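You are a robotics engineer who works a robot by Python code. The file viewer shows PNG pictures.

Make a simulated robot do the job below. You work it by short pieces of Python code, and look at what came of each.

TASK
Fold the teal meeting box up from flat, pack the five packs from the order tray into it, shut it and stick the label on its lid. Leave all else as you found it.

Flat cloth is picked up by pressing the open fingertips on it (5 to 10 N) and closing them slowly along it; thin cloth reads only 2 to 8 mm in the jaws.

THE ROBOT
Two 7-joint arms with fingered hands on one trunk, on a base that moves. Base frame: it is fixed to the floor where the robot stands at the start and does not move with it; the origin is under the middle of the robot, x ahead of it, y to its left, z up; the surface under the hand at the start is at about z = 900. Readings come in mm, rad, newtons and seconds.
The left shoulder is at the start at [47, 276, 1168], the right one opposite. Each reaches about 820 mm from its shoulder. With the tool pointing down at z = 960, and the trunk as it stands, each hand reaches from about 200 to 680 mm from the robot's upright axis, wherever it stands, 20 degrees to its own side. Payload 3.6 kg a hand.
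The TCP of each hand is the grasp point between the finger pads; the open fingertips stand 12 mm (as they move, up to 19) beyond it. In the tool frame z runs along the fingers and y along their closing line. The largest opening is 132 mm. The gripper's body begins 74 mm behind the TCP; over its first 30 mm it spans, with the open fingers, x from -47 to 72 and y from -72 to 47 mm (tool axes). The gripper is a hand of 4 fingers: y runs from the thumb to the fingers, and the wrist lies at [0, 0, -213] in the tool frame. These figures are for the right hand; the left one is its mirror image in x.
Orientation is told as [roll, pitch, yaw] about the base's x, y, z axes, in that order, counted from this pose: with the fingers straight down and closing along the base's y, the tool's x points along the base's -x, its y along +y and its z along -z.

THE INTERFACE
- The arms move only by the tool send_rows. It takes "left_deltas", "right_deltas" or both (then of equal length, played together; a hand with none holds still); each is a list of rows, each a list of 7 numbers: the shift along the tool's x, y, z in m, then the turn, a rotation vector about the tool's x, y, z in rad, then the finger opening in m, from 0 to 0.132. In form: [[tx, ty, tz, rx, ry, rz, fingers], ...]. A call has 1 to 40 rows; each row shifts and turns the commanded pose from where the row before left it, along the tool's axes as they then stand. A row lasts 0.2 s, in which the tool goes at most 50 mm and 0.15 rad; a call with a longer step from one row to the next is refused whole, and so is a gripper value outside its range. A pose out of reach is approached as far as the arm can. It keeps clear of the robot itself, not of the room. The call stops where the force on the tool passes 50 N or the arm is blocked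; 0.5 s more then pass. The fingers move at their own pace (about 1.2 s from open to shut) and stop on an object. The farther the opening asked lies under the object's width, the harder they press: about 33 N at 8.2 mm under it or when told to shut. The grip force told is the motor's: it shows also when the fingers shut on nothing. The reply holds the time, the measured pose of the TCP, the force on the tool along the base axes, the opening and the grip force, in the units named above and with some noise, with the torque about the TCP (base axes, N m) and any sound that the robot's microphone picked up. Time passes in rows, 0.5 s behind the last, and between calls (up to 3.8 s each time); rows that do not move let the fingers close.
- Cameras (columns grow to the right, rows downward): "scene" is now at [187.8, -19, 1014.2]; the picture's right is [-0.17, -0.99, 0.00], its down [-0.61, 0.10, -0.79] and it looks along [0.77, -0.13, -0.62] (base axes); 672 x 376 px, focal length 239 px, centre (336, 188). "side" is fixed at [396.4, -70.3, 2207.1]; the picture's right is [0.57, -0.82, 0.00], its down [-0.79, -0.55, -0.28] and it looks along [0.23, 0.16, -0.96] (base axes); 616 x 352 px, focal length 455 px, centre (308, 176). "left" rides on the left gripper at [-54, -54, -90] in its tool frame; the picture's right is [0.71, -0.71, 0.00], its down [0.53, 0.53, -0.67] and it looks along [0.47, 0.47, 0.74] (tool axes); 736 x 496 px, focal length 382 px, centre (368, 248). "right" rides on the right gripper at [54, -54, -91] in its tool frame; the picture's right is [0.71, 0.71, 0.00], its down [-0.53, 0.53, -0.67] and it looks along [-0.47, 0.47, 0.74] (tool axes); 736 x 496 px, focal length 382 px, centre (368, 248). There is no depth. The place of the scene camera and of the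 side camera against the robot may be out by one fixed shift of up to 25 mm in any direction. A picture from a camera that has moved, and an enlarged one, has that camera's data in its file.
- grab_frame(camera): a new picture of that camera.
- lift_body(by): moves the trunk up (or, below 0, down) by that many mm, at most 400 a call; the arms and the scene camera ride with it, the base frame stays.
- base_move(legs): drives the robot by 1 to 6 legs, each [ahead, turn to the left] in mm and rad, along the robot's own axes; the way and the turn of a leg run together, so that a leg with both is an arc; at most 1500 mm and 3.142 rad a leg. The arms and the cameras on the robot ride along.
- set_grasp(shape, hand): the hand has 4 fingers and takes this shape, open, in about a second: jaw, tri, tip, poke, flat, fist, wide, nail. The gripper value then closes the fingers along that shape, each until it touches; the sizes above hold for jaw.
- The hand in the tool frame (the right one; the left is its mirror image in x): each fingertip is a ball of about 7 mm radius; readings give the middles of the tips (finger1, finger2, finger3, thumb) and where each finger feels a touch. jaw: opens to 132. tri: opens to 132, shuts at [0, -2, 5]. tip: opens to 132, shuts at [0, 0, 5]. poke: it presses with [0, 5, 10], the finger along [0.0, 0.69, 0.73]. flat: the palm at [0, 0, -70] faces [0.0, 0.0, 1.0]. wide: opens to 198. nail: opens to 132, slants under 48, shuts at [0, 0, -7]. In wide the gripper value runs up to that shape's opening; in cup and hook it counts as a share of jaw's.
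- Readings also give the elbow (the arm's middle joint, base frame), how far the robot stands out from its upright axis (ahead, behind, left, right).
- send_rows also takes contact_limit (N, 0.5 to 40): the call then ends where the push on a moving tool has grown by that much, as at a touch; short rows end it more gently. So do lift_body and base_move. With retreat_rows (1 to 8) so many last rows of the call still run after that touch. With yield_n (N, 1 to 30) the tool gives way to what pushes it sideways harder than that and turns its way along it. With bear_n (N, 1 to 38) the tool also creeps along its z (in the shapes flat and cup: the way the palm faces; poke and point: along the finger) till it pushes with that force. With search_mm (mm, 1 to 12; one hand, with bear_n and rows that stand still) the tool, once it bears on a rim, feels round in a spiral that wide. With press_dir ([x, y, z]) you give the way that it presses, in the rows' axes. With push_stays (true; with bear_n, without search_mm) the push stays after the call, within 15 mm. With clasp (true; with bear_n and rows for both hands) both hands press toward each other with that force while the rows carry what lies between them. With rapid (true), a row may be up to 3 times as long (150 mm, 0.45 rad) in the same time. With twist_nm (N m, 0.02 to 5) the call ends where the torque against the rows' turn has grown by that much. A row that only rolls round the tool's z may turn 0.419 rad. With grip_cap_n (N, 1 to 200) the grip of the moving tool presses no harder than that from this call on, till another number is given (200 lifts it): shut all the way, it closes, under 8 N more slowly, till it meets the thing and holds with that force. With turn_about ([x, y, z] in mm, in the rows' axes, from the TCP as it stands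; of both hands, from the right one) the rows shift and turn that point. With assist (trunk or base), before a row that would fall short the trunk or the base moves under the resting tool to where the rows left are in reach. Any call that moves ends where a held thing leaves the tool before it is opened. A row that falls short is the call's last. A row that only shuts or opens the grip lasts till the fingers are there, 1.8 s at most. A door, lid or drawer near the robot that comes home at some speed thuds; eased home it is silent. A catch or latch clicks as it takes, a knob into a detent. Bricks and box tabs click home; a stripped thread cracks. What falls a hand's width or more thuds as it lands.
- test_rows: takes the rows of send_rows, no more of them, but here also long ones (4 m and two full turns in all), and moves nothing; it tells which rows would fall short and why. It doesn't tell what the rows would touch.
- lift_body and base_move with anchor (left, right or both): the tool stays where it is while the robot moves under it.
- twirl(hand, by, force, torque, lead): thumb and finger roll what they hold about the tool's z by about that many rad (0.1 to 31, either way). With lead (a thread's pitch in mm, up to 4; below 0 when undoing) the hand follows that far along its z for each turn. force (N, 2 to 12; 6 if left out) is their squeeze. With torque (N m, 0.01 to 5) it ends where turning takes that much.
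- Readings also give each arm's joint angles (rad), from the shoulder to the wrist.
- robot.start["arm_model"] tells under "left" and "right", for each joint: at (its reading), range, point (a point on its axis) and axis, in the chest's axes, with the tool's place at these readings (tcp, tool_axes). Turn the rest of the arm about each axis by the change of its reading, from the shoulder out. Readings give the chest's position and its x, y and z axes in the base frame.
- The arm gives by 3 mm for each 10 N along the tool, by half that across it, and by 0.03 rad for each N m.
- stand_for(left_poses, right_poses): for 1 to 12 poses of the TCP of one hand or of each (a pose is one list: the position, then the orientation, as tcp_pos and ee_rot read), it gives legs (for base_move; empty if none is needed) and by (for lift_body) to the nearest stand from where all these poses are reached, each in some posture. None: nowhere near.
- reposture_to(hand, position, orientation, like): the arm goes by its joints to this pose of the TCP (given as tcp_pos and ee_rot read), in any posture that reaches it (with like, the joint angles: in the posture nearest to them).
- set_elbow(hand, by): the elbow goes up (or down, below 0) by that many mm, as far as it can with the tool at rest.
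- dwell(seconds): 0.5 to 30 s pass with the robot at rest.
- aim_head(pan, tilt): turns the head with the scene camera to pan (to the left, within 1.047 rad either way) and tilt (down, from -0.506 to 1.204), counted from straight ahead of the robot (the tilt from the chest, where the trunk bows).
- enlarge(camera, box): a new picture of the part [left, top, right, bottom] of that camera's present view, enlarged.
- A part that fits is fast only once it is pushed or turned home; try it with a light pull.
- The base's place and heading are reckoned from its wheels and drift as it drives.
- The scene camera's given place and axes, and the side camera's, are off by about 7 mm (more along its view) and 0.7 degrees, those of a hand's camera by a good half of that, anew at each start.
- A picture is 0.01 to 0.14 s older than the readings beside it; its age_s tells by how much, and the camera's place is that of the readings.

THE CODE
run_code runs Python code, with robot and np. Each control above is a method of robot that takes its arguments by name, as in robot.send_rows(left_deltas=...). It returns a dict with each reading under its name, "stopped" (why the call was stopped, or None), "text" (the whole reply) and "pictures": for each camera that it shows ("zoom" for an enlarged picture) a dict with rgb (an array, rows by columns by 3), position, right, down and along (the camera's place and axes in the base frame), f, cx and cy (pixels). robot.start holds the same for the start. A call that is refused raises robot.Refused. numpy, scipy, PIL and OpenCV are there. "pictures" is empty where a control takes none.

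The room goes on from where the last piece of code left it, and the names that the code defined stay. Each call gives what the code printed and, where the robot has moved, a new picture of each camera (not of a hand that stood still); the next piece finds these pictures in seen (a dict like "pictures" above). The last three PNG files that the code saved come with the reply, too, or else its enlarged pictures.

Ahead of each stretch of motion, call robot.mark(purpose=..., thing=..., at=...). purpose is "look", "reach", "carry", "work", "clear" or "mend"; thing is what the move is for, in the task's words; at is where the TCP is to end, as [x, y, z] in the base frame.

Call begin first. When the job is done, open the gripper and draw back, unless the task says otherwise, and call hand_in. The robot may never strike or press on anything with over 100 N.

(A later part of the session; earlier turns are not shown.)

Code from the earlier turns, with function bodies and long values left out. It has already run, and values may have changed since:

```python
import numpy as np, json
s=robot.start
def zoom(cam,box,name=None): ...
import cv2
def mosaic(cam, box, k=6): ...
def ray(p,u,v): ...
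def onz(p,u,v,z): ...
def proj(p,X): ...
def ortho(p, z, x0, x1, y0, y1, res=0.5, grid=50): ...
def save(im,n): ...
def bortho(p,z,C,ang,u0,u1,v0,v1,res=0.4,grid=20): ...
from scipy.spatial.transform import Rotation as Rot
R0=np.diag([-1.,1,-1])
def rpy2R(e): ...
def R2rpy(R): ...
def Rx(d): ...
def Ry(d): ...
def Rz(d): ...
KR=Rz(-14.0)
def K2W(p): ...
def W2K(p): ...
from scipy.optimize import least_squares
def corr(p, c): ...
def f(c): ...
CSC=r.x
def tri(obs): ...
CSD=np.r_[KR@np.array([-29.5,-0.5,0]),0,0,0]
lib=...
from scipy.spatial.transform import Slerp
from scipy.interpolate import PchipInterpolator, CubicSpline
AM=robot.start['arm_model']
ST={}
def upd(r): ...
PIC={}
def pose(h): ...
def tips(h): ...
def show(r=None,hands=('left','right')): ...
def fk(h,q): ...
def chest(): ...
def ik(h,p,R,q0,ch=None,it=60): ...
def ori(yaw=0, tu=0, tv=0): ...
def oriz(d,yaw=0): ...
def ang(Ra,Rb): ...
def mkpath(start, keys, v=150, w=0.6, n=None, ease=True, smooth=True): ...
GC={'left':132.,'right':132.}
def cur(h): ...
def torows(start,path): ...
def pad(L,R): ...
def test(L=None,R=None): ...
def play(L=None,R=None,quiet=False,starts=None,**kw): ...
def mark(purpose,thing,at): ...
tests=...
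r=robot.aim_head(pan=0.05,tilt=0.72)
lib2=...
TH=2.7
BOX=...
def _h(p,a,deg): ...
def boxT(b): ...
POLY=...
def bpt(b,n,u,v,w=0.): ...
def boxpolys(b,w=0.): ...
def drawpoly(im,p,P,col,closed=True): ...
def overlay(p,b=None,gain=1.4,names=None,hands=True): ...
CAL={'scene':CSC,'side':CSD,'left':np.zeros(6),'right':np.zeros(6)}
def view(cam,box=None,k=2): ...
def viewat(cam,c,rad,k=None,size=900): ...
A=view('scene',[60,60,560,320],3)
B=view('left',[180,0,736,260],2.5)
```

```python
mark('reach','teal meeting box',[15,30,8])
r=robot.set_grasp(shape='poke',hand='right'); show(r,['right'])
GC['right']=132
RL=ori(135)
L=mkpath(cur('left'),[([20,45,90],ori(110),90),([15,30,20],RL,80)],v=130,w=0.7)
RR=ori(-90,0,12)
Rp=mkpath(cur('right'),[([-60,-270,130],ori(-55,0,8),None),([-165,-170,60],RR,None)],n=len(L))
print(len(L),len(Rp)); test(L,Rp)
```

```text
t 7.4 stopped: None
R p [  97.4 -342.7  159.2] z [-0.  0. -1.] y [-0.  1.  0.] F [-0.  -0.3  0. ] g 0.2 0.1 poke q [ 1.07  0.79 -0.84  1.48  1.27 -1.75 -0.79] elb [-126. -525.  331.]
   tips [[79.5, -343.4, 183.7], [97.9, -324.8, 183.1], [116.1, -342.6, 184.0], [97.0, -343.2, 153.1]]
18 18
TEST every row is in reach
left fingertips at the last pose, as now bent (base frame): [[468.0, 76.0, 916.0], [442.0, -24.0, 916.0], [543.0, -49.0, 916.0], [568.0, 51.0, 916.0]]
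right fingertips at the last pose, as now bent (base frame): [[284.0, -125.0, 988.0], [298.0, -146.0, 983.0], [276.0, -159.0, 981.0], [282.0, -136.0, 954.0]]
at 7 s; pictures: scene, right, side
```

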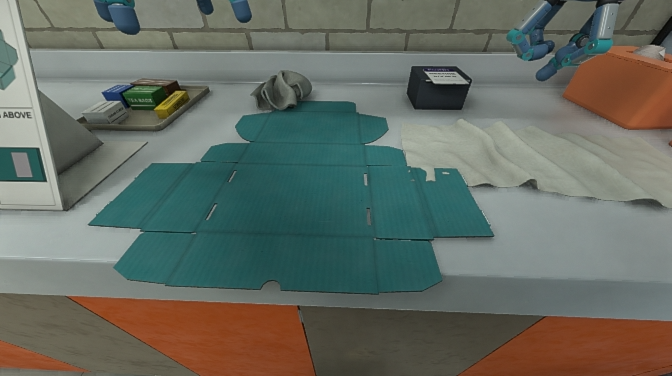

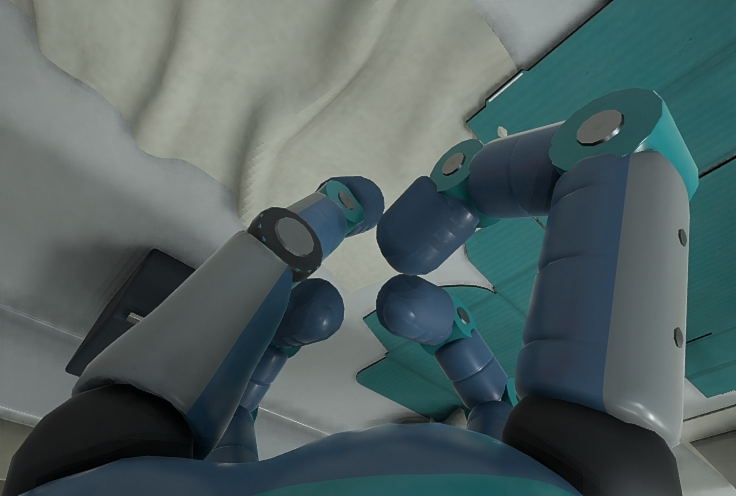

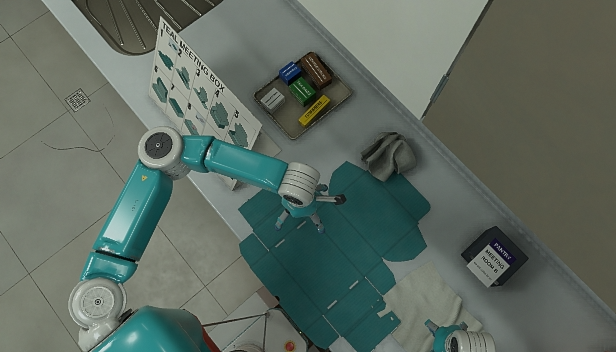

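```python
A=view('scene',[490,0,630,100],7); save(overlay(A,False),'z0.png')
print(ST['right_fingertips'])
```

```text
[[18.0, -0.6, -24.5], [-0.5, 18.0, -23.9], [-18.6, 0.1, -24.8], [0.4, -0.5, 6.1]]
at 7 s; pictures: z0.png
```

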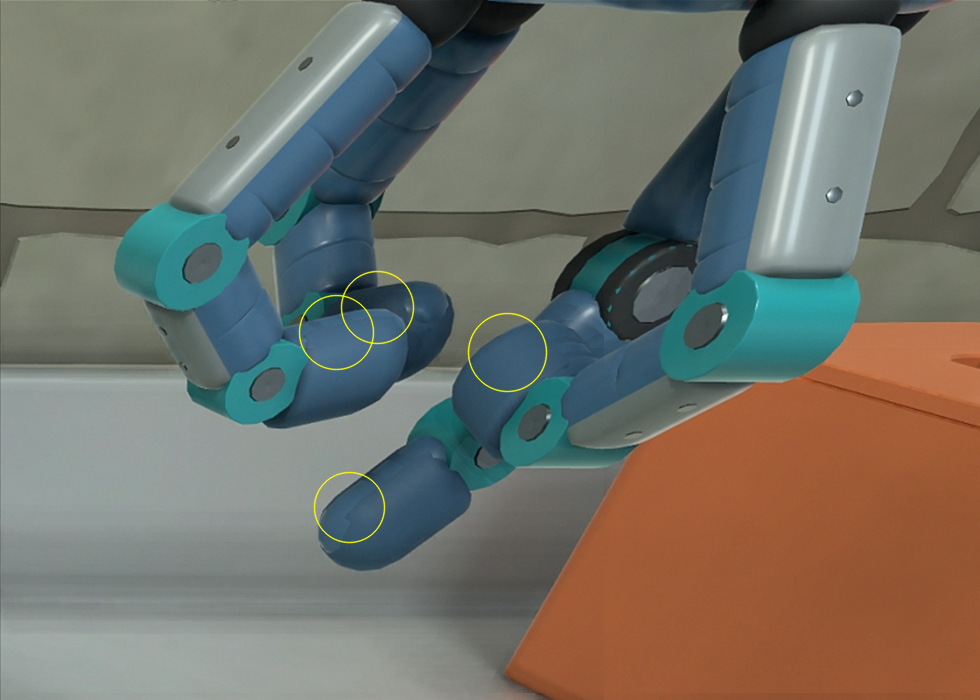

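```python
Rp=mkpath(cur('right'),[([-60,-300,130],ori(-55,0,8),None),([-165,-235,60],RR,None)],n=len(L))
play(L,Rp,quiet=True)
L=mkpath(cur('left'),[([15,30,8],RL,80)],v=12,ease=False)
r=play(L,contact_limit=4)
```

```text
t 13.7 stopped: stopped in row 5 (left hand): the force on the tool changed by as much as was asked; the commanded pose now lies on the row's line, as far along as the tool got
  > left_touch: [[-47.9, 0.5, 13.4], [0.8, 47.7, 14.3], -, -]
  > left joints allow a turn about the tool's z of: [5.061, -1.571]
  > stopped in row 5 (left hand): the force on the tool changed by as much as was asked; the commanded pose now lies on the row's line, as far along as the tool got
L p [14.2 29.9 17.2] z [ 0.  0. -1.] y [-0.71 -0.71  0.  ] F [0.8 0.5 3.8] g 79.5 0.1 jaw q [ 1.    0.54 -1.21  1.57 -2.02  1.48  1.96] elb [-119.  283.  269.]
   tips [[-19.8, 62.7, 11.6], [-18.4, -2.4, 11.8], [47.8, -3.1, 12.1], [47.8, 63.0, 12.5]]
at 14 s; pictures: scene, right, left, side
```

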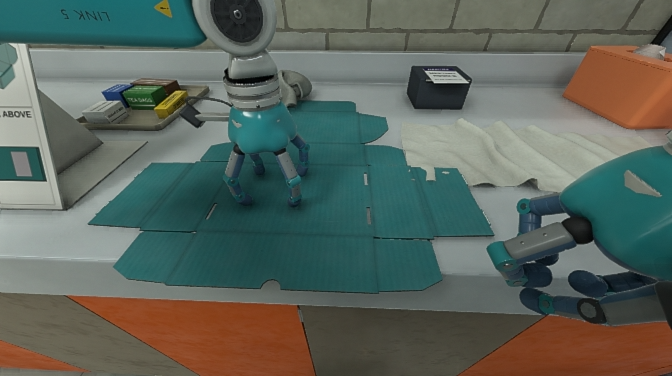

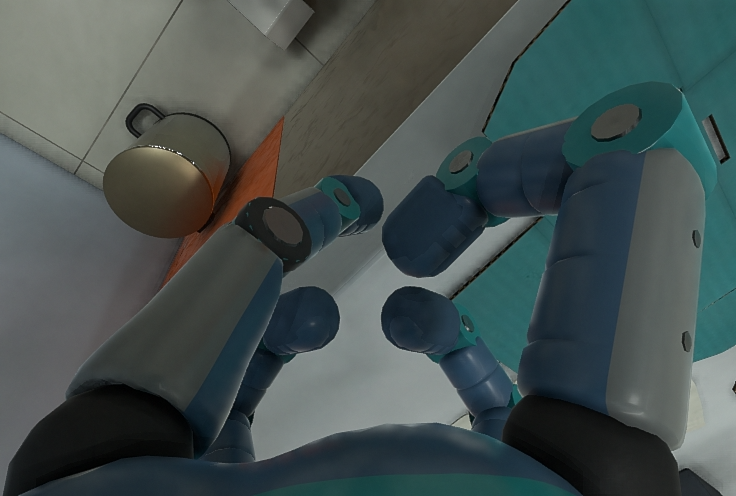

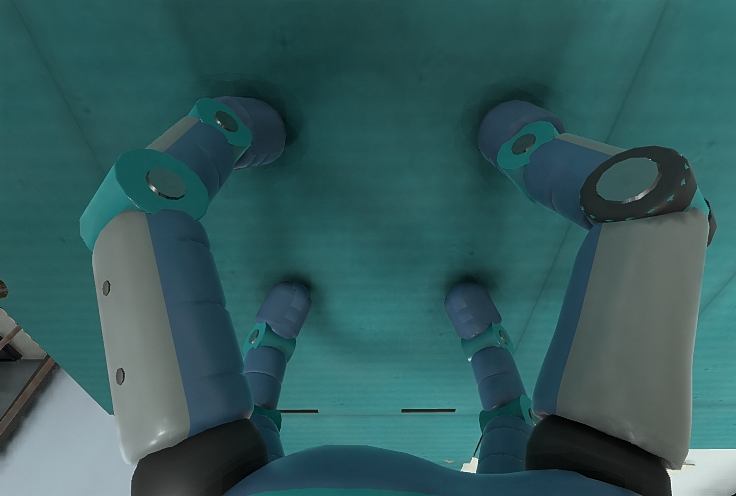

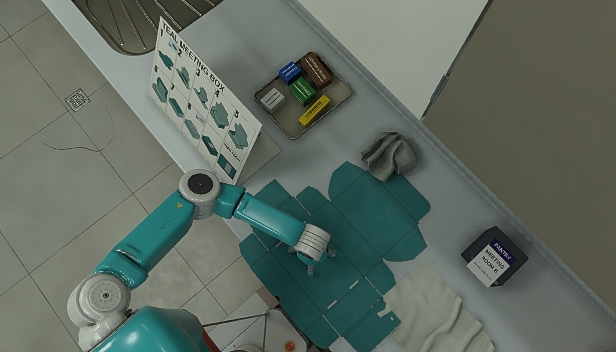

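```python
mark('work','teal meeting box',[12,-40,17])
p,R,g=cur('left')
L=mkpath(cur('left'),[([12,-40,p[2]],R,80)],v=55)
r=play(L,bear_n=7,push_stays=True)
BOX.update(u=-2,v=-70,z=3.2)
A=view('scene',[100,60,600,320],3); save(overlay(A),'z0.png')
```

```text
t 15.8 stopped: None
  > left_touch: [[-47.3, -2.0, 13.9], [0.7, 47.6, 13.4], [48.3, -1.6, 13.1], -]
  > left joints allow a turn about the tool's z of: [5.061, -1.396]
L p [ 13.2 -39.2  15.5] z [-0.01 -0.   -1.  ] y [-0.71 -0.71  0.01] F [1.1 2.4 7.2] g 79.4 0.1 jaw q [ 1.06  0.34 -1.22  1.41 -2.03  1.49  2.  ] elb [-110.  219.  266.]
   tips [[-18.7, -6.4, 10.7], [-20.2, -72.0, 10.3], [45.5, -72.3, 9.3], [45.8, -7.2, 10.7]]
at 16 s; pictures: scene, left, side, z0.png
```

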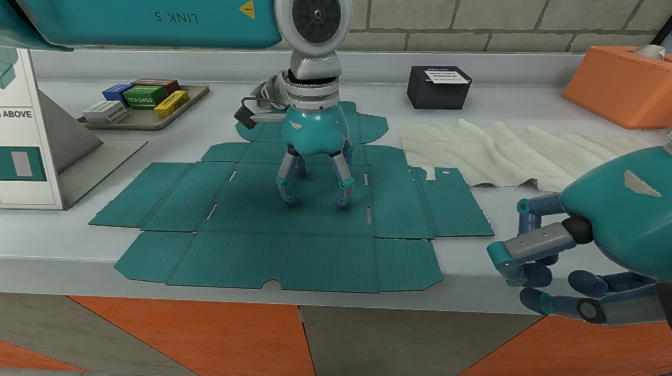

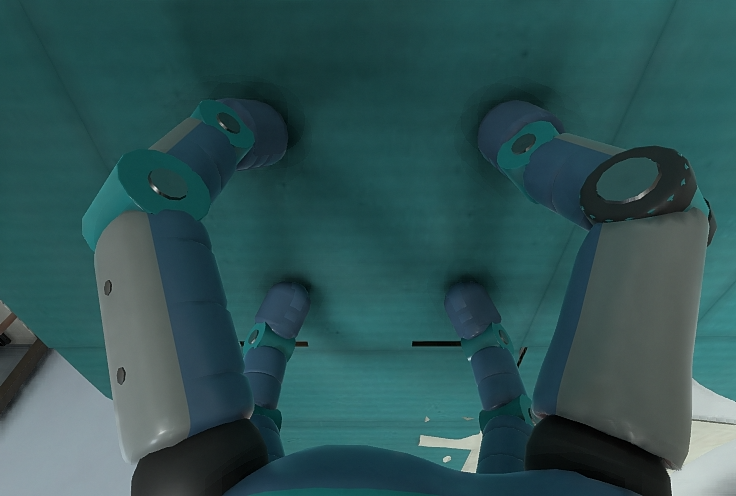

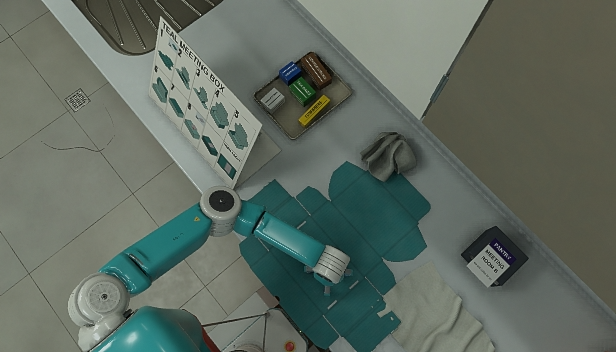

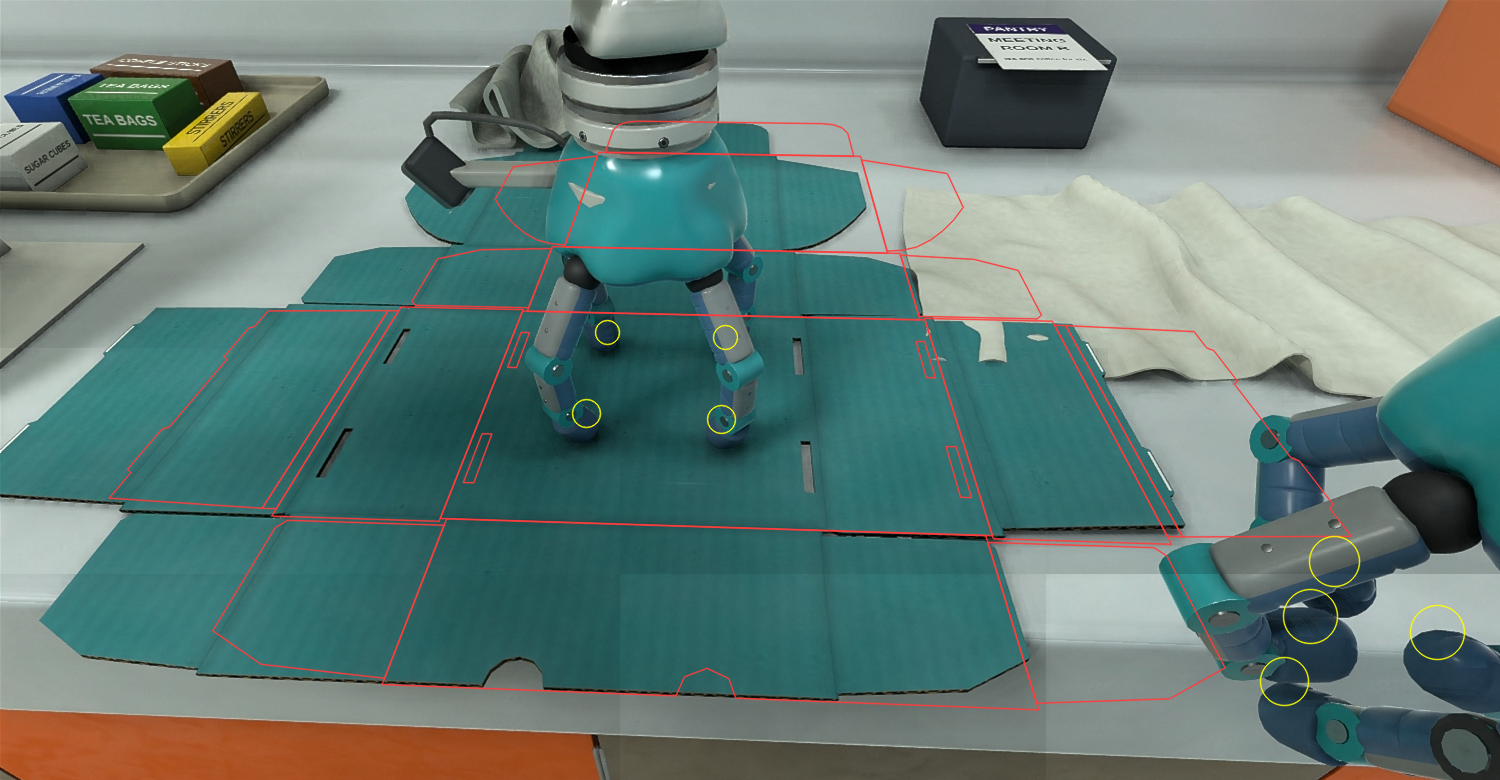

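```python
BOX.update(u=0,v=0,z=3.2)
def tcp_for(tip,R,off=(0,0,6)): return np.array(tip,float)-R@np.array(off,float)
RF=ori(-90,15,22)
def frontpt(th,sd=64,v=-92,rad=9.4):
    t=np.radians(th); return np.array([-76.5-sd*np.cos(t)-rad*np.sin(t),v,1.9+sd*np.sin(t)-rad*np.cos(t)])
L=mkpath(cur('left'),[([15,-30,23],RL,80),([20,30,23],RL,80),([22,40,18],RL,80)],v=70)
Rp=mkpath(cur('right'),[(tcp_for([-168,-130,28],RF),RF,None),(tcp_for([-165,-95,-12],RF),RF,None)],v=110)
print(len(L),len(Rp))
arc=[(tcp_for([-143,-92,-14],RF),RF,None)]+[(tcp_for(frontpt(t),RF),RF,None) for t in range(10,131,10)]
A2=mkpath(Rp[-1],arc,v=60)
test(L,Rp+A2)
```

```text
7 9
TEST every row is in reach
left fingertips at the last pose, as now bent (base frame): [[490.0, 60.0, 909.0], [473.0, -3.0, 909.0], [537.0, -18.0, 910.0], [553.0, 45.0, 910.0]]
right fingertips at the last pose, as now bent (base frame): [[413.0, -82.0, 994.0], [427.0, -105.0, 992.0], [406.0, -117.0, 980.0], [420.0, -90.0, 958.0]]
at 16 s; pictures: scene, side
```

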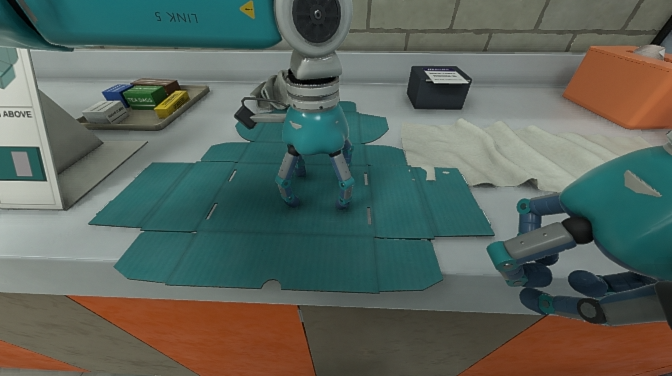

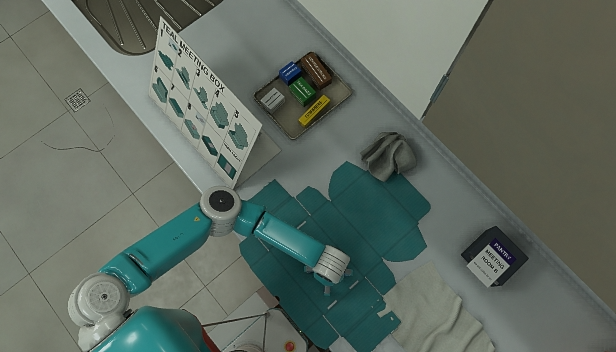

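```python
def camtool(h):
    if h=='right': return dict(position=np.array([54,-54,-91.]),right=np.array([.7071,.7071,0]),down=np.array([-.526,.526,-.669]),along=np.array([-.473,.473,.743]),f=381.5,cx=368,cy=248)
    return dict(position=np.array([-54,-54,-90.]),right=np.array([.7071,-.7071,0]),down=np.array([.526,.526,-.669]),along=np.array([.473,.473,.743]),f=381.5,cx=368,cy=248)
def onplane(c,u,v,ax,val):
    d=ray(c,u,v); o=c['position']; return o+d*(val-o[ax])/d[ax]
c=camtool('right')
for w in (8,9,10):
  print(w,'open f1',onplane(c,619,121,1,-w),onplane(c,602,20,1,-w),'thumb',onplane(c,82,121,0,w),onplane(c,100,20,0,w))
  print('  poke f1',onplane(c,598,127,1,-w),onplane(c,455,164,1,-w),'thumb',onplane(c,297,237,0,w),onplane(c,346,199,0,w),'f2',onplane(c,462,322,0,w))
  cl=camtool('left')
  print('  left80',onplane(cl,166,182,1,-w),onplane(cl,228,122,1,-w),'thumb',onplane(cl,628,181,0,-w),onplane(cl,524,144,0,-w))
print('base',onplane(c,600,455,1,0),onplane(c,100,455,0,0))
```

```text
8 open f1 [ 64.09  -8.   -32.79] [75.36 -8.   -2.25] thumb [  8.   -66.9  -37.35] [  8.   -77.73 -10.79]
  poke f1 [ 61.54  -8.   -31.01] [ 36.62  -8.   -12.  ] thumb [  8.   -28.54 -31.51] [  8.   -16.41  -5.55] f2 [  8.    31.99 -20.62]
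  left80 [-53.54  -8.   -37.78] [-50.72  -8.   -10.64] thumb [ -8.   -59.4  -44.11] [ -8.   -50.99 -21.2 ]
9 open f1 [ 63.87  -9.   -34.05] [74.9  -9.   -4.18] thumb [  9.   -66.62 -38.52] [  9.   -77.21 -12.53]
  poke f1 [ 61.38  -9.   -32.32] [ 36.99  -9.   -13.72] thumb [  9.   -29.09 -32.8 ] [  9.   -17.22  -7.4 ] f2 [  9.    30.12 -22.15]
  left80 [-53.55  -9.   -38.91] [-50.8   -9.   -12.37] thumb [ -9.   -59.28 -45.11] [ -9.   -51.06 -22.7 ]
10 open f1 [ 63.65 -10.   -35.32] [ 74.43 -10.    -6.11] thumb [ 10.   -66.34 -39.68] [ 10.   -76.7  -14.27]
  poke f1 [ 61.22 -10.   -33.62] [ 37.37 -10.   -15.44] thumb [ 10.   -29.65 -34.1 ] [ 10.   -18.04  -9.26] f2 [ 10.    28.25 -23.68]
  left80 [-53.56 -10.   -40.05] [-50.87 -10.   -14.09] thumb [-10.   -59.17 -46.1 ] [-10.   -51.12 -24.2 ]
base [ 39.08   0.   -73.73] [  0.   -42.74 -74.65]
at 16 s; pictures: none, as the robot has not moved
```

```python
lib3=r'''
def jawf(r):
    rs=[0,7,27,47,73,105]
    kn=np.array([[29,-33],[33,-33],[46,-36],[56,-38],[65,-37],[73,-46]],float); j2=np.array([[17,-9],[21,-9],[37,-11],[52,-12],[75,-12],[94,-30]],float); tz=[6,5,5,5,5,-19]
    f=lambda A:np.array([np.interp(r,rs,A[:,0]),np.interp(r,rs,A[:,1])])
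    return [np.array([36,-75.]),f(kn),f(j2),np.array([r,np.interp(r,rs,tz)])]
CURL=[np.array(x,float) for x in[(36,-75),(61,-33),(36,-17),(18,-24)]]
SPLAY=[np.array(x,float) for x in[(36,-75),(70,-43),(88,-24),(96,-9)]]
NAILF={}
def handsph(h,shape,g):
    m=1 if h=='right' else -1
    dirs={'f1':(m,0),'f2':(0,1),'f3':(-m,0),'th':(0,-1)}; C=[];Rr=[];N=[]
    for n,d in dirs.items():
        if shape in('jaw','wide'): F=jawf(g/2+7)
        elif shape=='poke': F=jawf(0) if n=='th' else CURL
        elif shape=='flat': F=[np.array(x,float) for x in[(35,-75),(35,-33),(35,-6),(35,12)]]
        elif shape=='tip': F=jawf(g/2+7) if n in('th','f2') else SPLAY
        elif shape=='nail': F=(NAILF['f'](g) if NAILF else jawf(g/2+7)) if n in('th','f2') else SPLAY
        rad=[11,11,9,8.3]
        for i in range(3):
            for t in np.linspace(0,1,6,endpoint=False):
                q=F[i]*(1-t)+F[i+1]*t; C.append([d[0]*q[0],d[1]*q[0],q[1]]); Rr.append(rad[i]*(1-t)+rad[i+1]*t-(1 if 0<t and i<2 else 0)); N.append(n+('p','m','d')[i])
        q=F[3]; C.append([d[0]*q[0],d[1]*q[0],q[1]]); Rr.append(8.3); N.append(n+'T')
    for a in np.arange(0,6.28,0.785):
        for z in(-90,-105): C.append([28*np.cos(a),28*np.sin(a),z]); Rr.append(19); N.append('palm')
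    for z,r in[(-125,36),(-145,34),(-165,34),(-190,38),(-213,46)]: C.append([0,0,z]); Rr.append(r); N.append('wrist')
    C.append([m*59,-59,-99]); Rr.append(21); N.append('cam'); C.append([m*40,-40,-103]);Rr.append(10);N.append('cam');C.append([m*48,-48,-122]);Rr.append(8);N.append('cable')
    return np.array(C,float),np.array(Rr,float),N
def d2poly(Q,P):
    P=np.array(P,float); A=P;B=np.roll(P,-1,0); E=B-A
    t=np.clip(((Q[:,None]-A)*E).sum(-1)/(E*E).sum(-1),0,1); d=np.linalg.norm(Q[:,None]-A-t[...,None]*E,axis=-1).min(1)
    y=Q[:,1:2];x=Q[:,0:1]; c=((A[:,1]>y)!=(B[:,1]>y))&(x<E[:,0]*(y-A[:,1])/(E[:,1]+1e-12)+A[:,0])
    return np.where(c.sum(1)%2==1,0,d)
def worldsph(h,shape,ps):
    C,Rr,N=handsph(h,shape,ps[2]); return ps[0]+C@ps[1].T,Rr,N
EXTRA={}
def dbox(W,c,half,yaw=0):
    q=np.abs((W-np.array(c))@Rz(yaw))-np.array(half); return np.linalg.norm(np.maximum(q,0),axis=1)+np.minimum(q.max(1),0)
def dcard(W):
    # card leaning back, with its prop and foot
    n=np.array([-268,0,150.]);n/=np.linalg.norm(n); d1=(W-np.array([-50,0,0]))@n
    n2=np.array([200,0,110.]);n2/=np.linalg.norm(n2); d2=(W-np.array([100,0,268]))@n2
    q=np.stack([d1,d2,W[:,2]-270,322-W[:,1],W[:,1]-745],1); q[:,0]=np.maximum(d1,d2); q=q[:,[0,2,3,4]]
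    return np.linalg.norm(np.maximum(q,0),axis=1)+np.minimum(q.max(1),0)
def clear(h,shape,ps,b=None,thr=6,other=None):
    W,Rr,N=worldsph(h,shape,ps); out=[]
    def add(n,d):
        best={}
        for i in np.where(d<thr)[0]:
            k=N[i][:2] if N[i][:2] in('f1','f2','f3','th') else N[i]
            if k not in best or d[i]<best[k][1]: best[k]=(N[i],d[i])
        for k,(nm,dd) in best.items(): out.append((nm,n,round(float(dd),1)))
    b=b or BOX
    for n,T in boxT(b).items():
        Q=(W-T[:3,3])@T[:3,:3]; dp=d2poly(Q[:,:2],POLY[n]); dz=np.maximum(np.abs(Q[:,2]+TH/2)-TH/2,0)
        add(n,np.hypot(dp,dz)-Rr)
    add('counter',np.hypot(np.maximum(-122-W[:,0],0),np.maximum(W[:,2]-0.5,0))-Rr)
    add('CARD',dcard(W)-Rr-10)
    for n,e in EXTRA.items(): add(n,dbox(W,*e)-Rr)
    if other is not None:
        W2,R2,N2=worldsph(*other); add('HAND',(np.linalg.norm(W[:,None]-W2,axis=-1)-R2).min(1)-Rr-10)
    return out
def bx(**kw): d=dict(BOX); d.update(kw); return d
'''
exec(lib3)
Lh=('left','jaw',(np.array([22,40,16.]),RL,80))
for RF in (ori(-90,15,22),ori(-90,18,6),ori(-90,22,8)):
    print('--')
    print(clear('right','poke',(tcp_for([-166,-95,-12],RF),RF,0),other=Lh))
    for th in (0,10,30,60,90,130):
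        print(th,clear('right','poke',(tcp_for(frontpt(th,v=-88),RF),RF,0),bx(front=th),other=Lh))
print(clear(*Lh,bx(front=130)))
```

```text
--
[('f2d', 'front', 5.2)]
0 [('f3d', 'front', -1.2), ('thd', 'front', -5.3), ('f3d', 'eFR', -8.9)]
10 [('f3d', 'front', -2.1), ('thd', 'front', -3.4), ('f3d', 'eFR', -8.9)]
30 [('f3d', 'front', -2.5), ('thT', 'front', -0.3), ('f3d', 'eFR', -6.0)]
60 [('f3d', 'front', 1.5), ('thT', 'front', -0.3), ('f3d', 'eFR', -1.0)]
90 [('thT', 'front', -0.3), ('f3d', 'eFR', 3.0)]
130 [('thT', 'front', -0.2)]
--
[]
0 [('f1d', 'front', 5.6), ('f3d', 'front', 2.6), ('thd', 'front', -5.0), ('f3d', 'eFR', -1.5)]
10 [('f1d', 'front', 4.2), ('f3d', 'front', 1.3), ('thd', 'front', -3.0), ('f3d', 'eFR', -2.2)]
30 [('f1d', 'front', 3.3), ('f3d', 'front', 0.8), ('thT', 'front', -0.3), ('f3d', 'eFR', -0.5)]
60 [('f3d', 'front', 5.1), ('thT', 'front', -0.3), ('f3d', 'eFR', 4.4)]
90 [('thT', 'front', -0.3)]
130 [('thT', 'front', -0.2)]
--
[]
0 [('f3d', 'front', 1.5), ('thd', 'front', -4.2), ('f3d', 'eFR', -3.1)]
10 [('f1d', 'front', 4.8), ('f3d', 'front', 0.4), ('thd', 'front', -2.3), ('f3d', 'eFR', -3.2)]
30 [('f1d', 'front', 4.5), ('f3d', 'front', 0.9), ('thT', 'front', -0.3), ('f3d', 'eFR', -0.5)]
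60 [('f3d', 'front', 5.4), ('thT', 'front', -0.3), ('f3d', 'eFR', 4.4)]
90 [('thT', 'front', -0.3)]
130 [('thT', 'front', -0.2)]
[('f1T', 'floor', -0.5), ('f2T', 'floor', -0.5), ('f3T', 'floor', -0.5), ('thT', 'floor', -0.5), ('f1m', 'front', 0.1), ('f2m', 'front', 4.0), ('f1T', 'counter', 2.2), ('f2T', 'counter', 2.2), ('f3T', 'counter', 2.2), ('thT', 'counter', 2.2)]
at 16 s; pictures: none, as the robot has not moved
```

```python
RF=ori(-90,14,0)
L=mkpath(cur('left'),[([15,-30,23],RL,80),([23,30,23],RL,80),([26,40,18.5],RL,80)],v=70)
Rp=mkpath(cur('right'),[(tcp_for([-168,-130,28],RF),RF,None),(tcp_for([-165,-92,-11],RF),RF,None)],v=110)
arc=[(tcp_for([-146,-90,-11],RF),RF,None)]+[(tcp_for(frontpt(t,v=-90),RF),RF,None) for t in range(10,131,10)]
A2=mkpath(Rp[-1],arc,v=60)
for q in Rp: print(clear('right','poke',q))
r=test(L,Rp+A2)
if 'every row is in reach' in r['text']:
    mark('reach','front wall of the teal box',Rp[-1][0])
    play(L,Rp,quiet=True)
    mark('work','floor of the teal box',[26,40,15])
    play([L[-1]]*4,bear_n=16,push_stays=True)
    show(hands=['right'])
```

```text
[]
[]
[]
[]
[]
[]
[]
[]
[]
TEST every row is in reach
left fingertips at the last pose, as now bent (base frame): [[494.0, 59.0, 910.0], [477.0, -4.0, 910.0], [541.0, -19.0, 910.0], [557.0, 44.0, 910.0]]
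right fingertips at the last pose, as now bent (base frame): [[417.0, -68.0, 989.0], [430.0, -91.0, 994.0], [408.0, -105.0, 989.0], [420.0, -88.0, 958.0]]
t 19.2 stopped: None
  > left_touch: [[-48.0, -1.1, 11.8], [-0.6, 48.2, 13.0], [46.7, -1.3, 12.5], -]
  > left joints allow a turn about the tool's z of: [4.887, -1.571]
L p [25.6 38.3 14.1] z [-0.   -0.01 -1.  ] y [-0.71 -0.71  0.01] F [-3.4 -1.3 17.1] g 79.5 0.1 jaw q [ 1.01  0.55 -1.19  1.52 -2.    1.46  1.91] elb [-118.  288.  269.]
   tips [[-7.5, 71.1, 9.5], [-7.7, 5.4, 8.9], [58.3, 5.9, 9.6], [58.1, 70.4, 9.3]]
R p [-167.8  -92.2   -4.7] z [ 0.24 -0.   -0.97] y [0.97 0.   0.24] F [ 0.7  0.1 -0.6] g 0.2 0.0 poke q [ 0.84  0.21 -1.48  1.97  0.59 -1.74  1.84] elb [-158. -374.  193.]
   tips [[-174.6, -73.3, 21.6], [-156.3, -92.5, 27.1], [-173.3, -111.1, 22.1], [-166.2, -92.7, -9.3]]
at 19 s; pictures: scene, right, left, side
```

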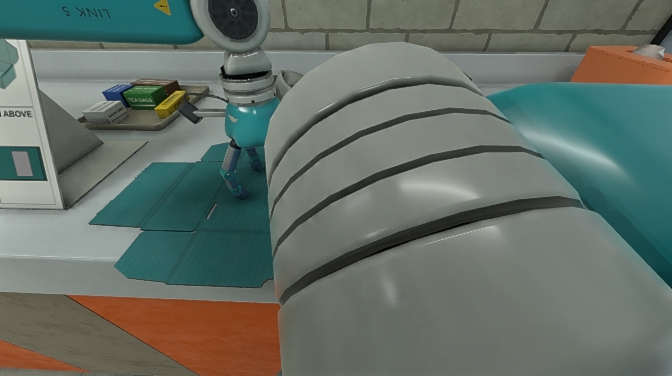

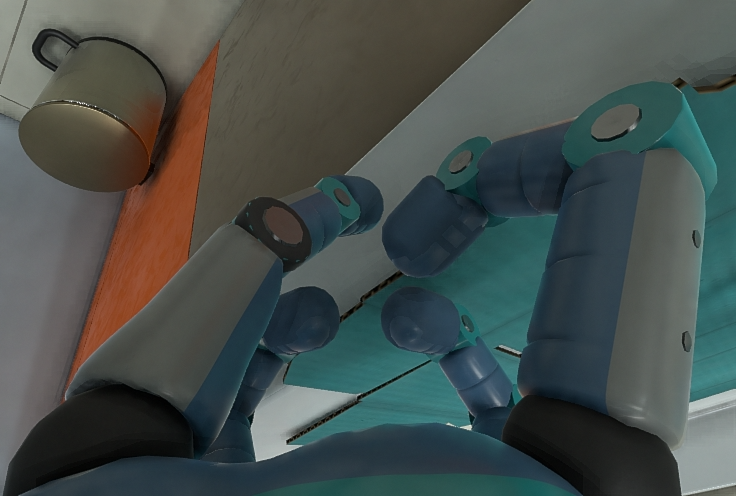

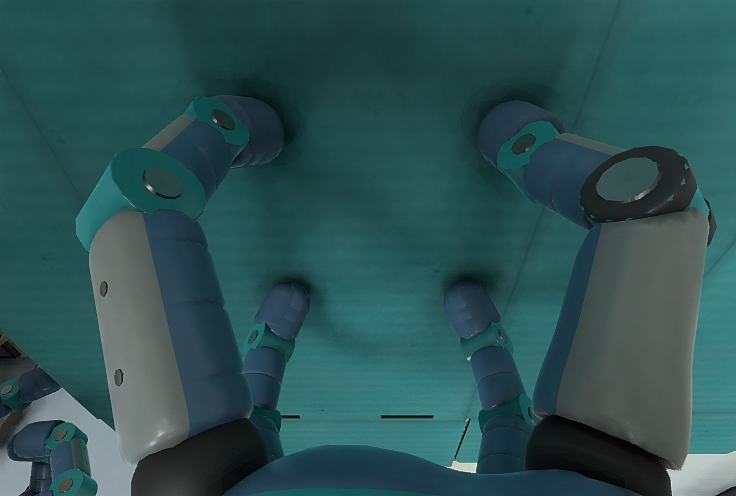

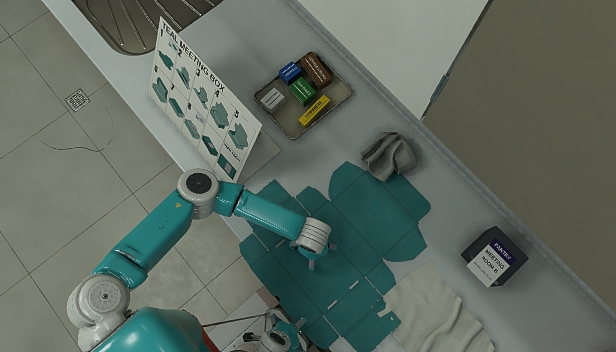

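```python
arc=[(tcp_for([-146,-90,-11],RF),RF,None)]+[(tcp_for(frontpt(t,v=-90),RF),RF,None) for t in range(10,101,10)]
A2=mkpath(cur('right'),arc,v=45)
mark('work','front wall of the teal box',A2[-1][0])
r=play(R=A2+[A2[-1]]*3,contact_limit=12)
show(hands=['left'])
```

```text
t 25.9 stopped: None
  > left_touch: [[-48.3, -0.3, 13.8], [0.0, 48.4, 13.0], [48.7, -0.4, 12.4], -]
  > right_touch: [-, -, -, [0.5, 4.9, 6.0]]
  > right joints allow a turn about the tool's z of: [1.745, -5.061]
R p [-77.3 -89.7  72.6] z [ 0.24  0.   -0.97] y [ 0.97 -0.    0.24] F [-2.5 -1.  -1.3] g 0.2 0.1 poke q [ 1.06  0.28 -1.28  1.89  0.84 -1.72  1.7 ] elb [-113. -380.  262.]
   tips [[-84.1, -70.8, 99.0], [-65.8, -90.0, 104.4], [-82.9, -108.6, 99.3], [-75.5, -90.0, 67.9]]
L p [26.6 39.9 15.9] z [ 0.  0. -1.] y [-0.7  -0.71 -0.  ] F [-0.2 -1.4 15.6] g 79.8 0.1 jaw q [ 1.01  0.55 -1.2   1.52 -2.01  1.46  1.92] elb [-119.  288.  274.]
   tips [[-5.1, 72.6, 10.6], [-6.4, 6.8, 10.4], [59.4, 6.7, 11.3], [59.0, 72.2, 11.4]]
at 26 s; pictures: scene, right, side
```

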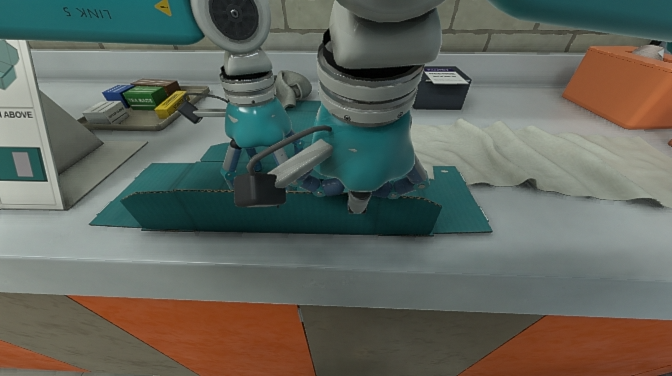

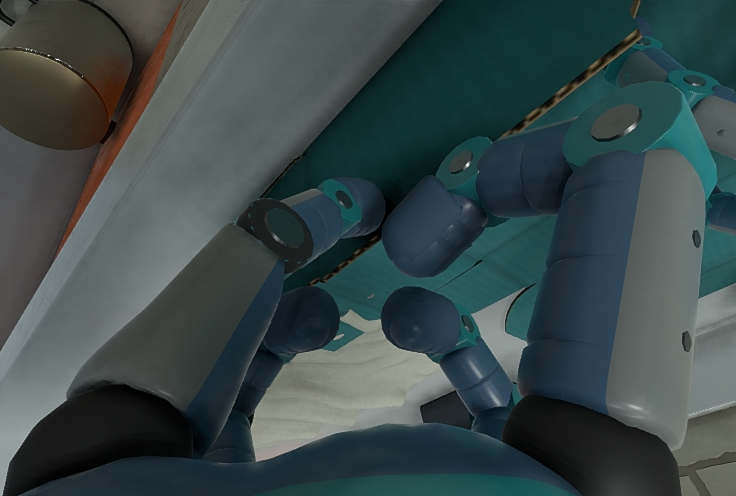

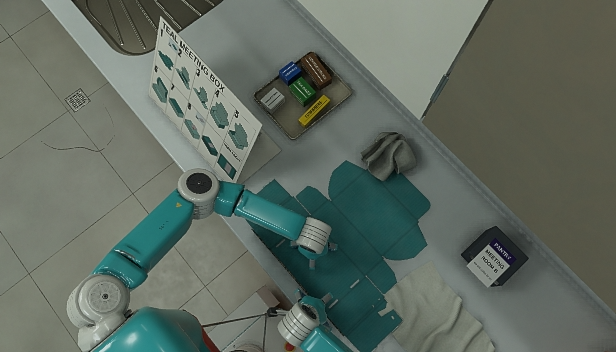

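```python
A2=mkpath(cur('right'),[(tcp_for(frontpt(t,v=-90),RF),RF,None) for t in (90,80,70,62)],v=60)
mark('work','front wall of the teal box',A2[-1][0])
r=play(R=A2+[A2[-1]]*2)
A=view('scene',[60,100,560,300],3); save(overlay(A,bx(front=70)),'z0.png')
B=view('side',[220,170,450,352],5); save(overlay(B,bx(front=70)),'z1.png')
```

```text
t 28.5 stopped: None
  > left_touch: [[-48.3, -0.6, 12.0], [-0.7, 48.2, 13.2], [47.4, 0.6, 13.0], -]
  > right joints allow a turn about the tool's z of: [1.571, -5.236]
R p [-113.   -89.8   58.9] z [ 0.24 -0.   -0.97] y [0.97 0.   0.24] F [0.6 0.  0.1] g 0.2 0.0 poke q [ 1.01  0.26 -1.33  1.96  0.79 -1.76  1.78] elb [-121. -374.  244.]
   tips [[-119.8, -70.9, 85.2], [-101.5, -90.1, 90.7], [-118.6, -108.7, 85.7], [-111.5, -90.1, 54.5]]
at 29 s; pictures: scene, right, side, z0.png, z1.png
```

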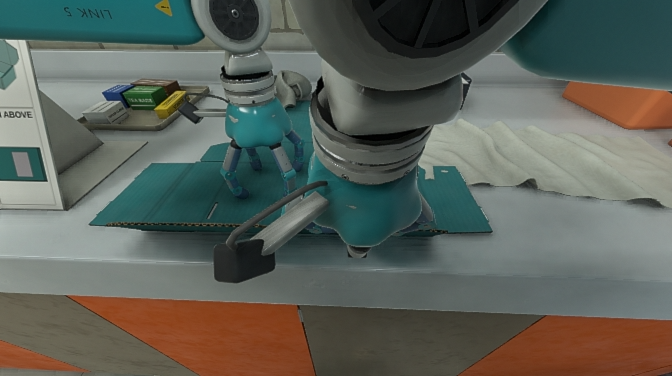

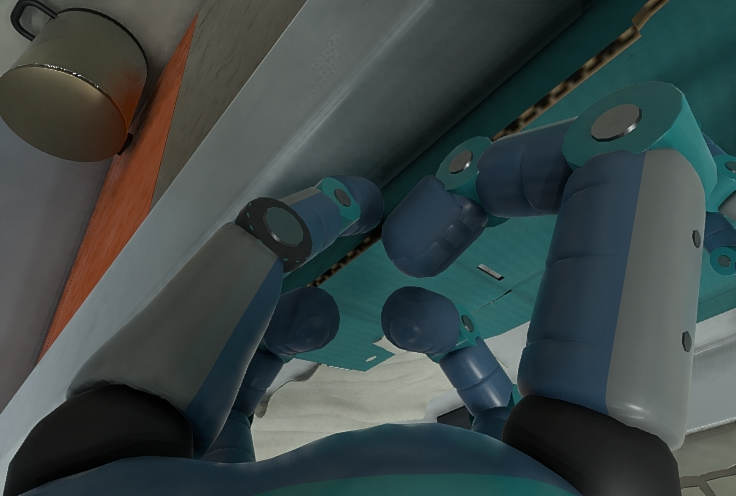

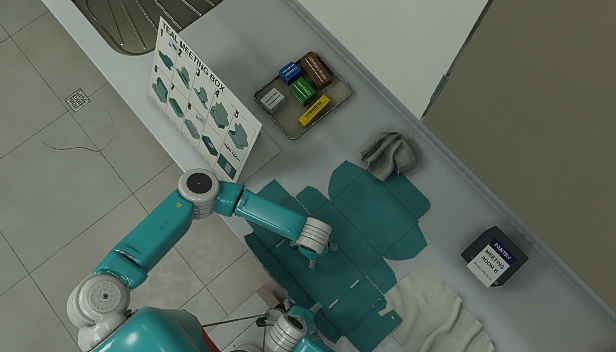

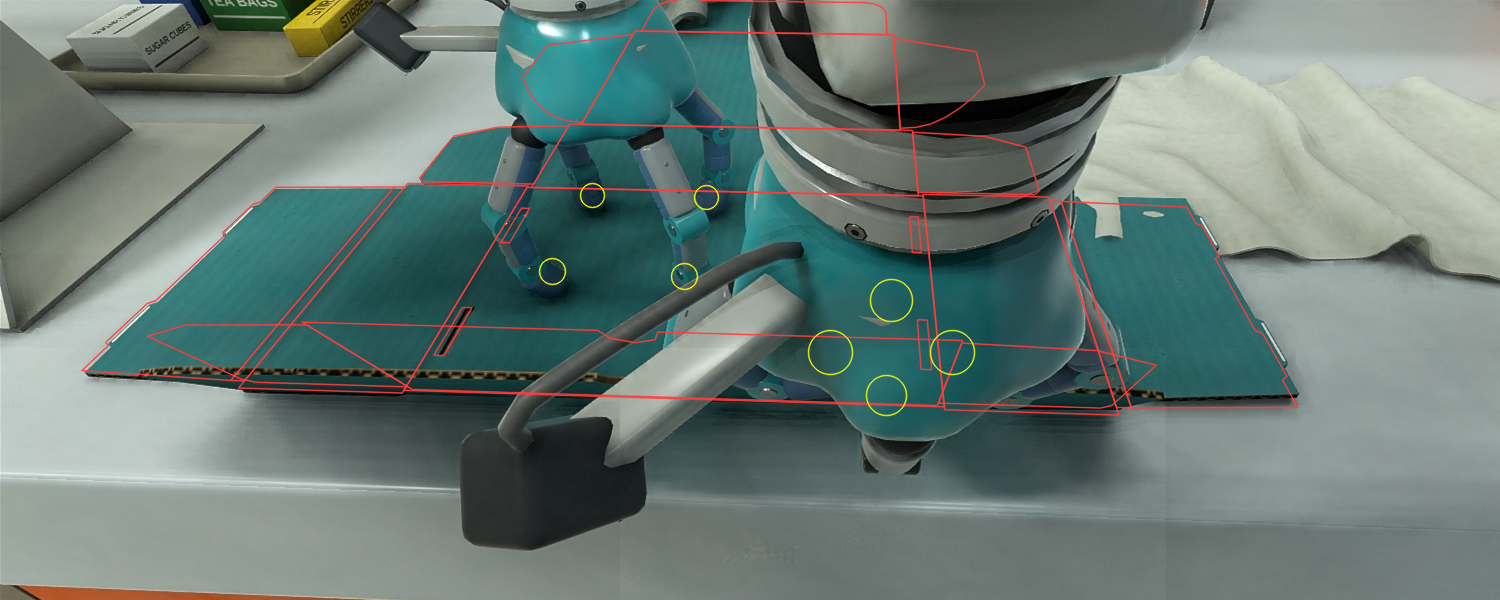

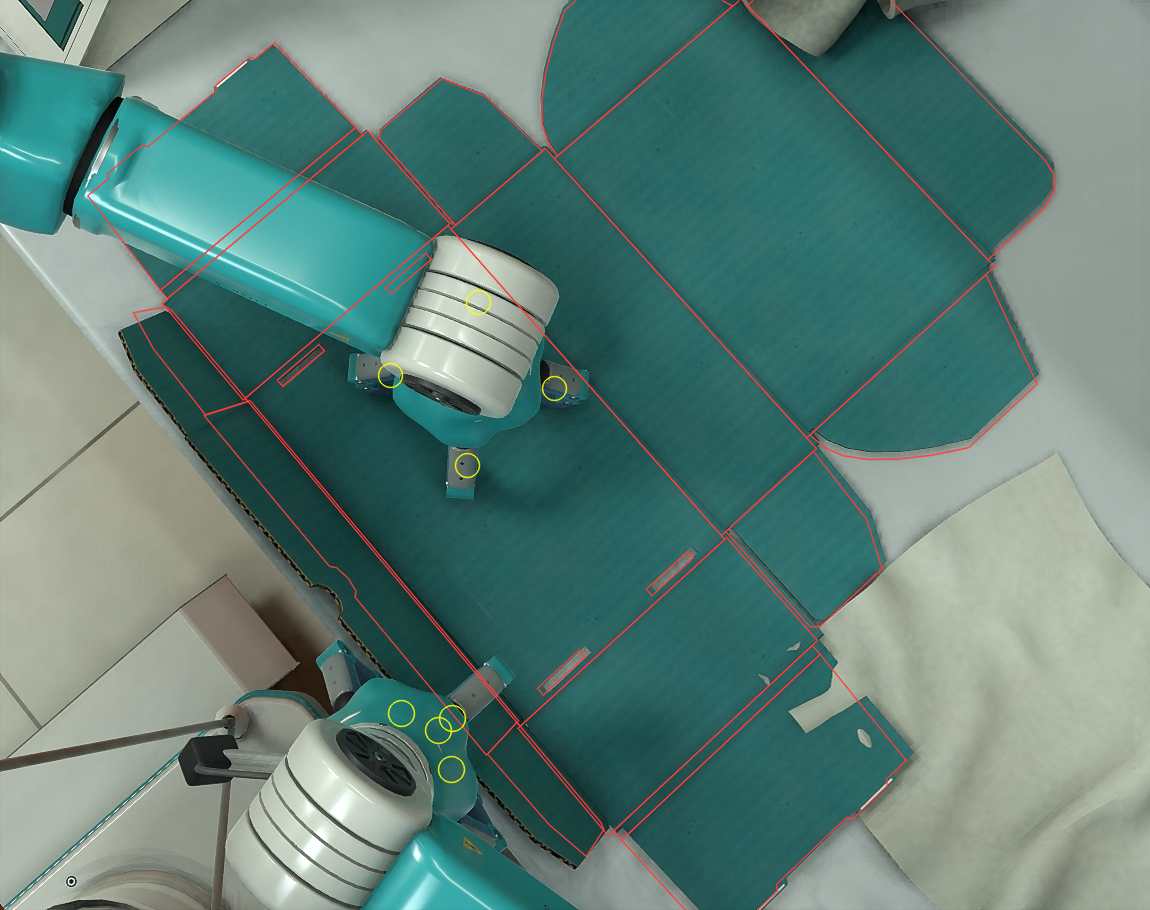

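```python
lib4=r'''
def fitpts(obs,keys,b=None,prior=0.02,verbose=True):
    # obs: (picture,(px,py),panel,(u,v[,w]))
    b=dict(b or BOX); x0=np.array([b[k] for k in keys],float)
    def f(x):
        bb=dict(b); bb.update(zip(keys,x)); o=[]
        for p,uv,n,q in obs:
            W=K2W(bpt(bb,n,*q)); d=(W-p['position'])@p['along']; o.append((proj(p,W)-np.array(uv))*d/p['f'])
        return np.r_[np.concatenate(o),prior*(x-x0)]
    r=least_squares(f,x0); b.update(zip(keys,[round(float(v),1) for v in r.x]))
    if verbose: print({k:b[k] for k in keys},'res mm',r.fun[:2*len(obs)].round(1))
    return b
def bothfaces(p,b,gain=1.5,names=None):
    im=overlay(p,b,gain,names)
    for n,P in boxpolys(b,-TH).items():
        if not n.startswith('slot') and (names is None or n in names): drawpoly(im,p,P,(255,200,0))
    return im
'''
exec(lib4)
Cc=view('right',[280,0,736,330],3)
b=fitpts([(B,(272,46),'iL',(71,269.5)),(B,(441,78),'eBL',(132,187.5)),(B,(1039,376),'wR',(270.5,-171.5)),(B,(970,441),'wR',(215.5,-171.5)),(B,(913,753),'iR',(71,-269.5,3)),(B,(119,334),'eFL',(-132,187.5)),(B,(133,366),'eFL',(-144.3,162.5)),(A,(138,373),'eFL',(-132,187.5)),(A,(1165,394),'eFR',(-132,-187.5))],['u','v','yaw','front'],bx(front=60))
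save(bothfaces(Cc,b,names=['front','eFR']),'z0.png')
print(clear('right','poke',cur('right'),b))
```

```text
{'u': 1.6, 'v': -0.5, 'yaw': 0.7, 'front': 56.3} res mm [ 0.2 -1.1 -0.5 -0.  -0.5  0.2  0.2 -0.1  0.   0.5 -0.  -1.3  1.5  2.8 -0.7 -0.2 -0.6 -0.2]
[('f1d', 'front', 3.1), ('f3d', 'front', 5.7), ('thT', 'front', -6.7)]
at 29 s; pictures: z0.png
```

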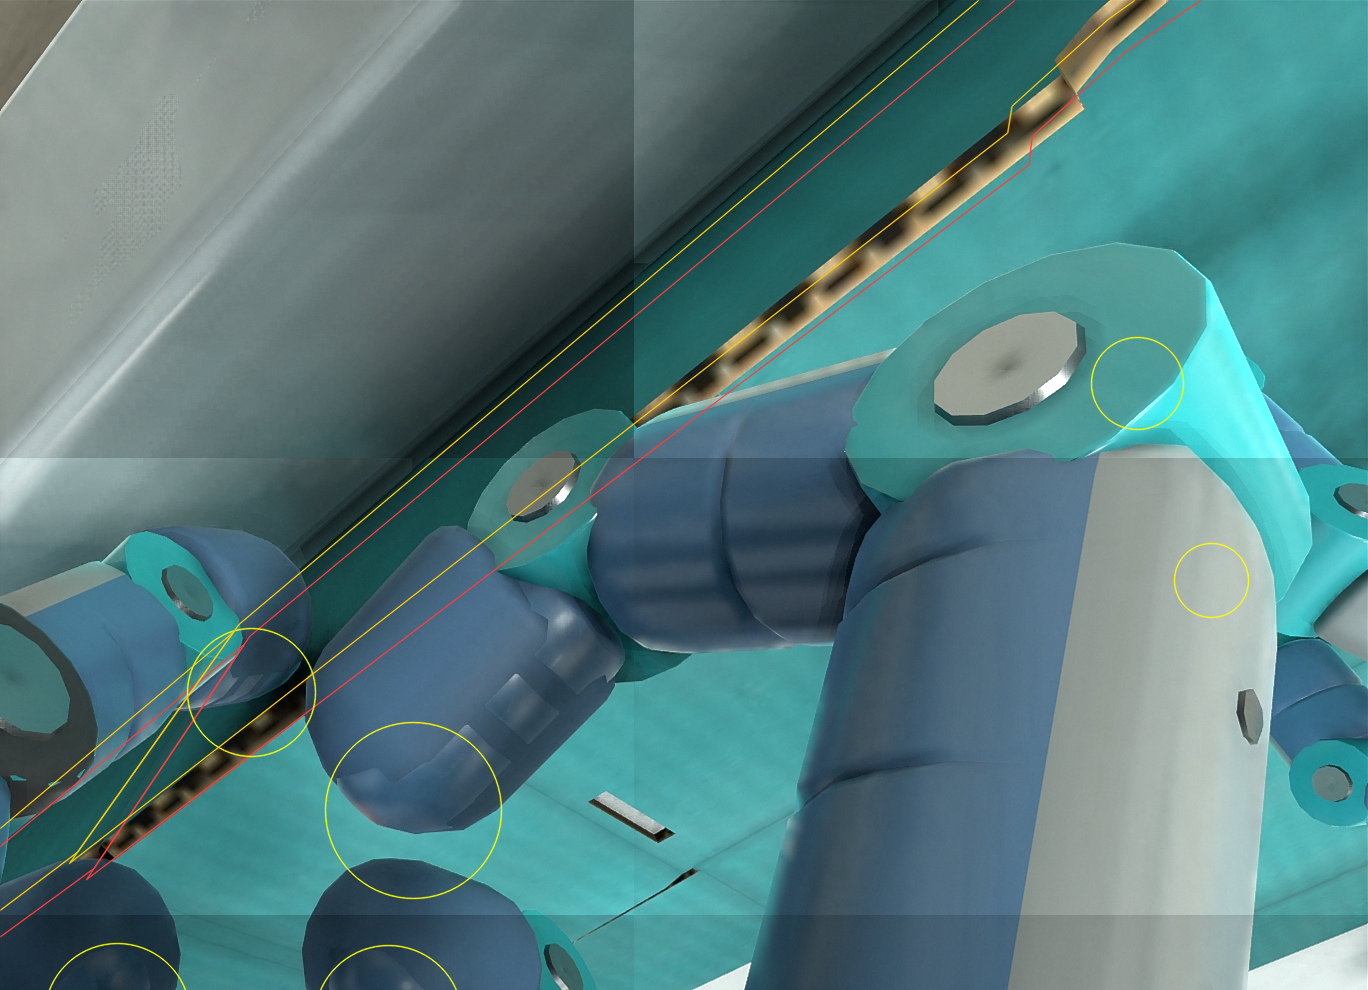

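```python
D=view('scene',[205,130,325,215],10); save(overlay(D,b),'z0.png')
E=view('side',[280,210,350,280],14); save(overlay(E,b),'z1.png')
F=view('left',None,2); save(overlay(F,b),'z2.png')
print(tips('left'),ST['left_fingertips'])
```

```text
[[-6.07 73.4  11.3 ]
 [-6.14  6.58 10.15]
 [59.62  6.58 11.29]
 [59.48 71.78 11.05]] [[-47.3, -0.6, 4.2], [-0.2, 46.8, 5.5], [46.4, 0.4, 4.4], [0.3, -45.7, 4.5]]
at 29 s; pictures: z0.png, z1.png, z2.png
```

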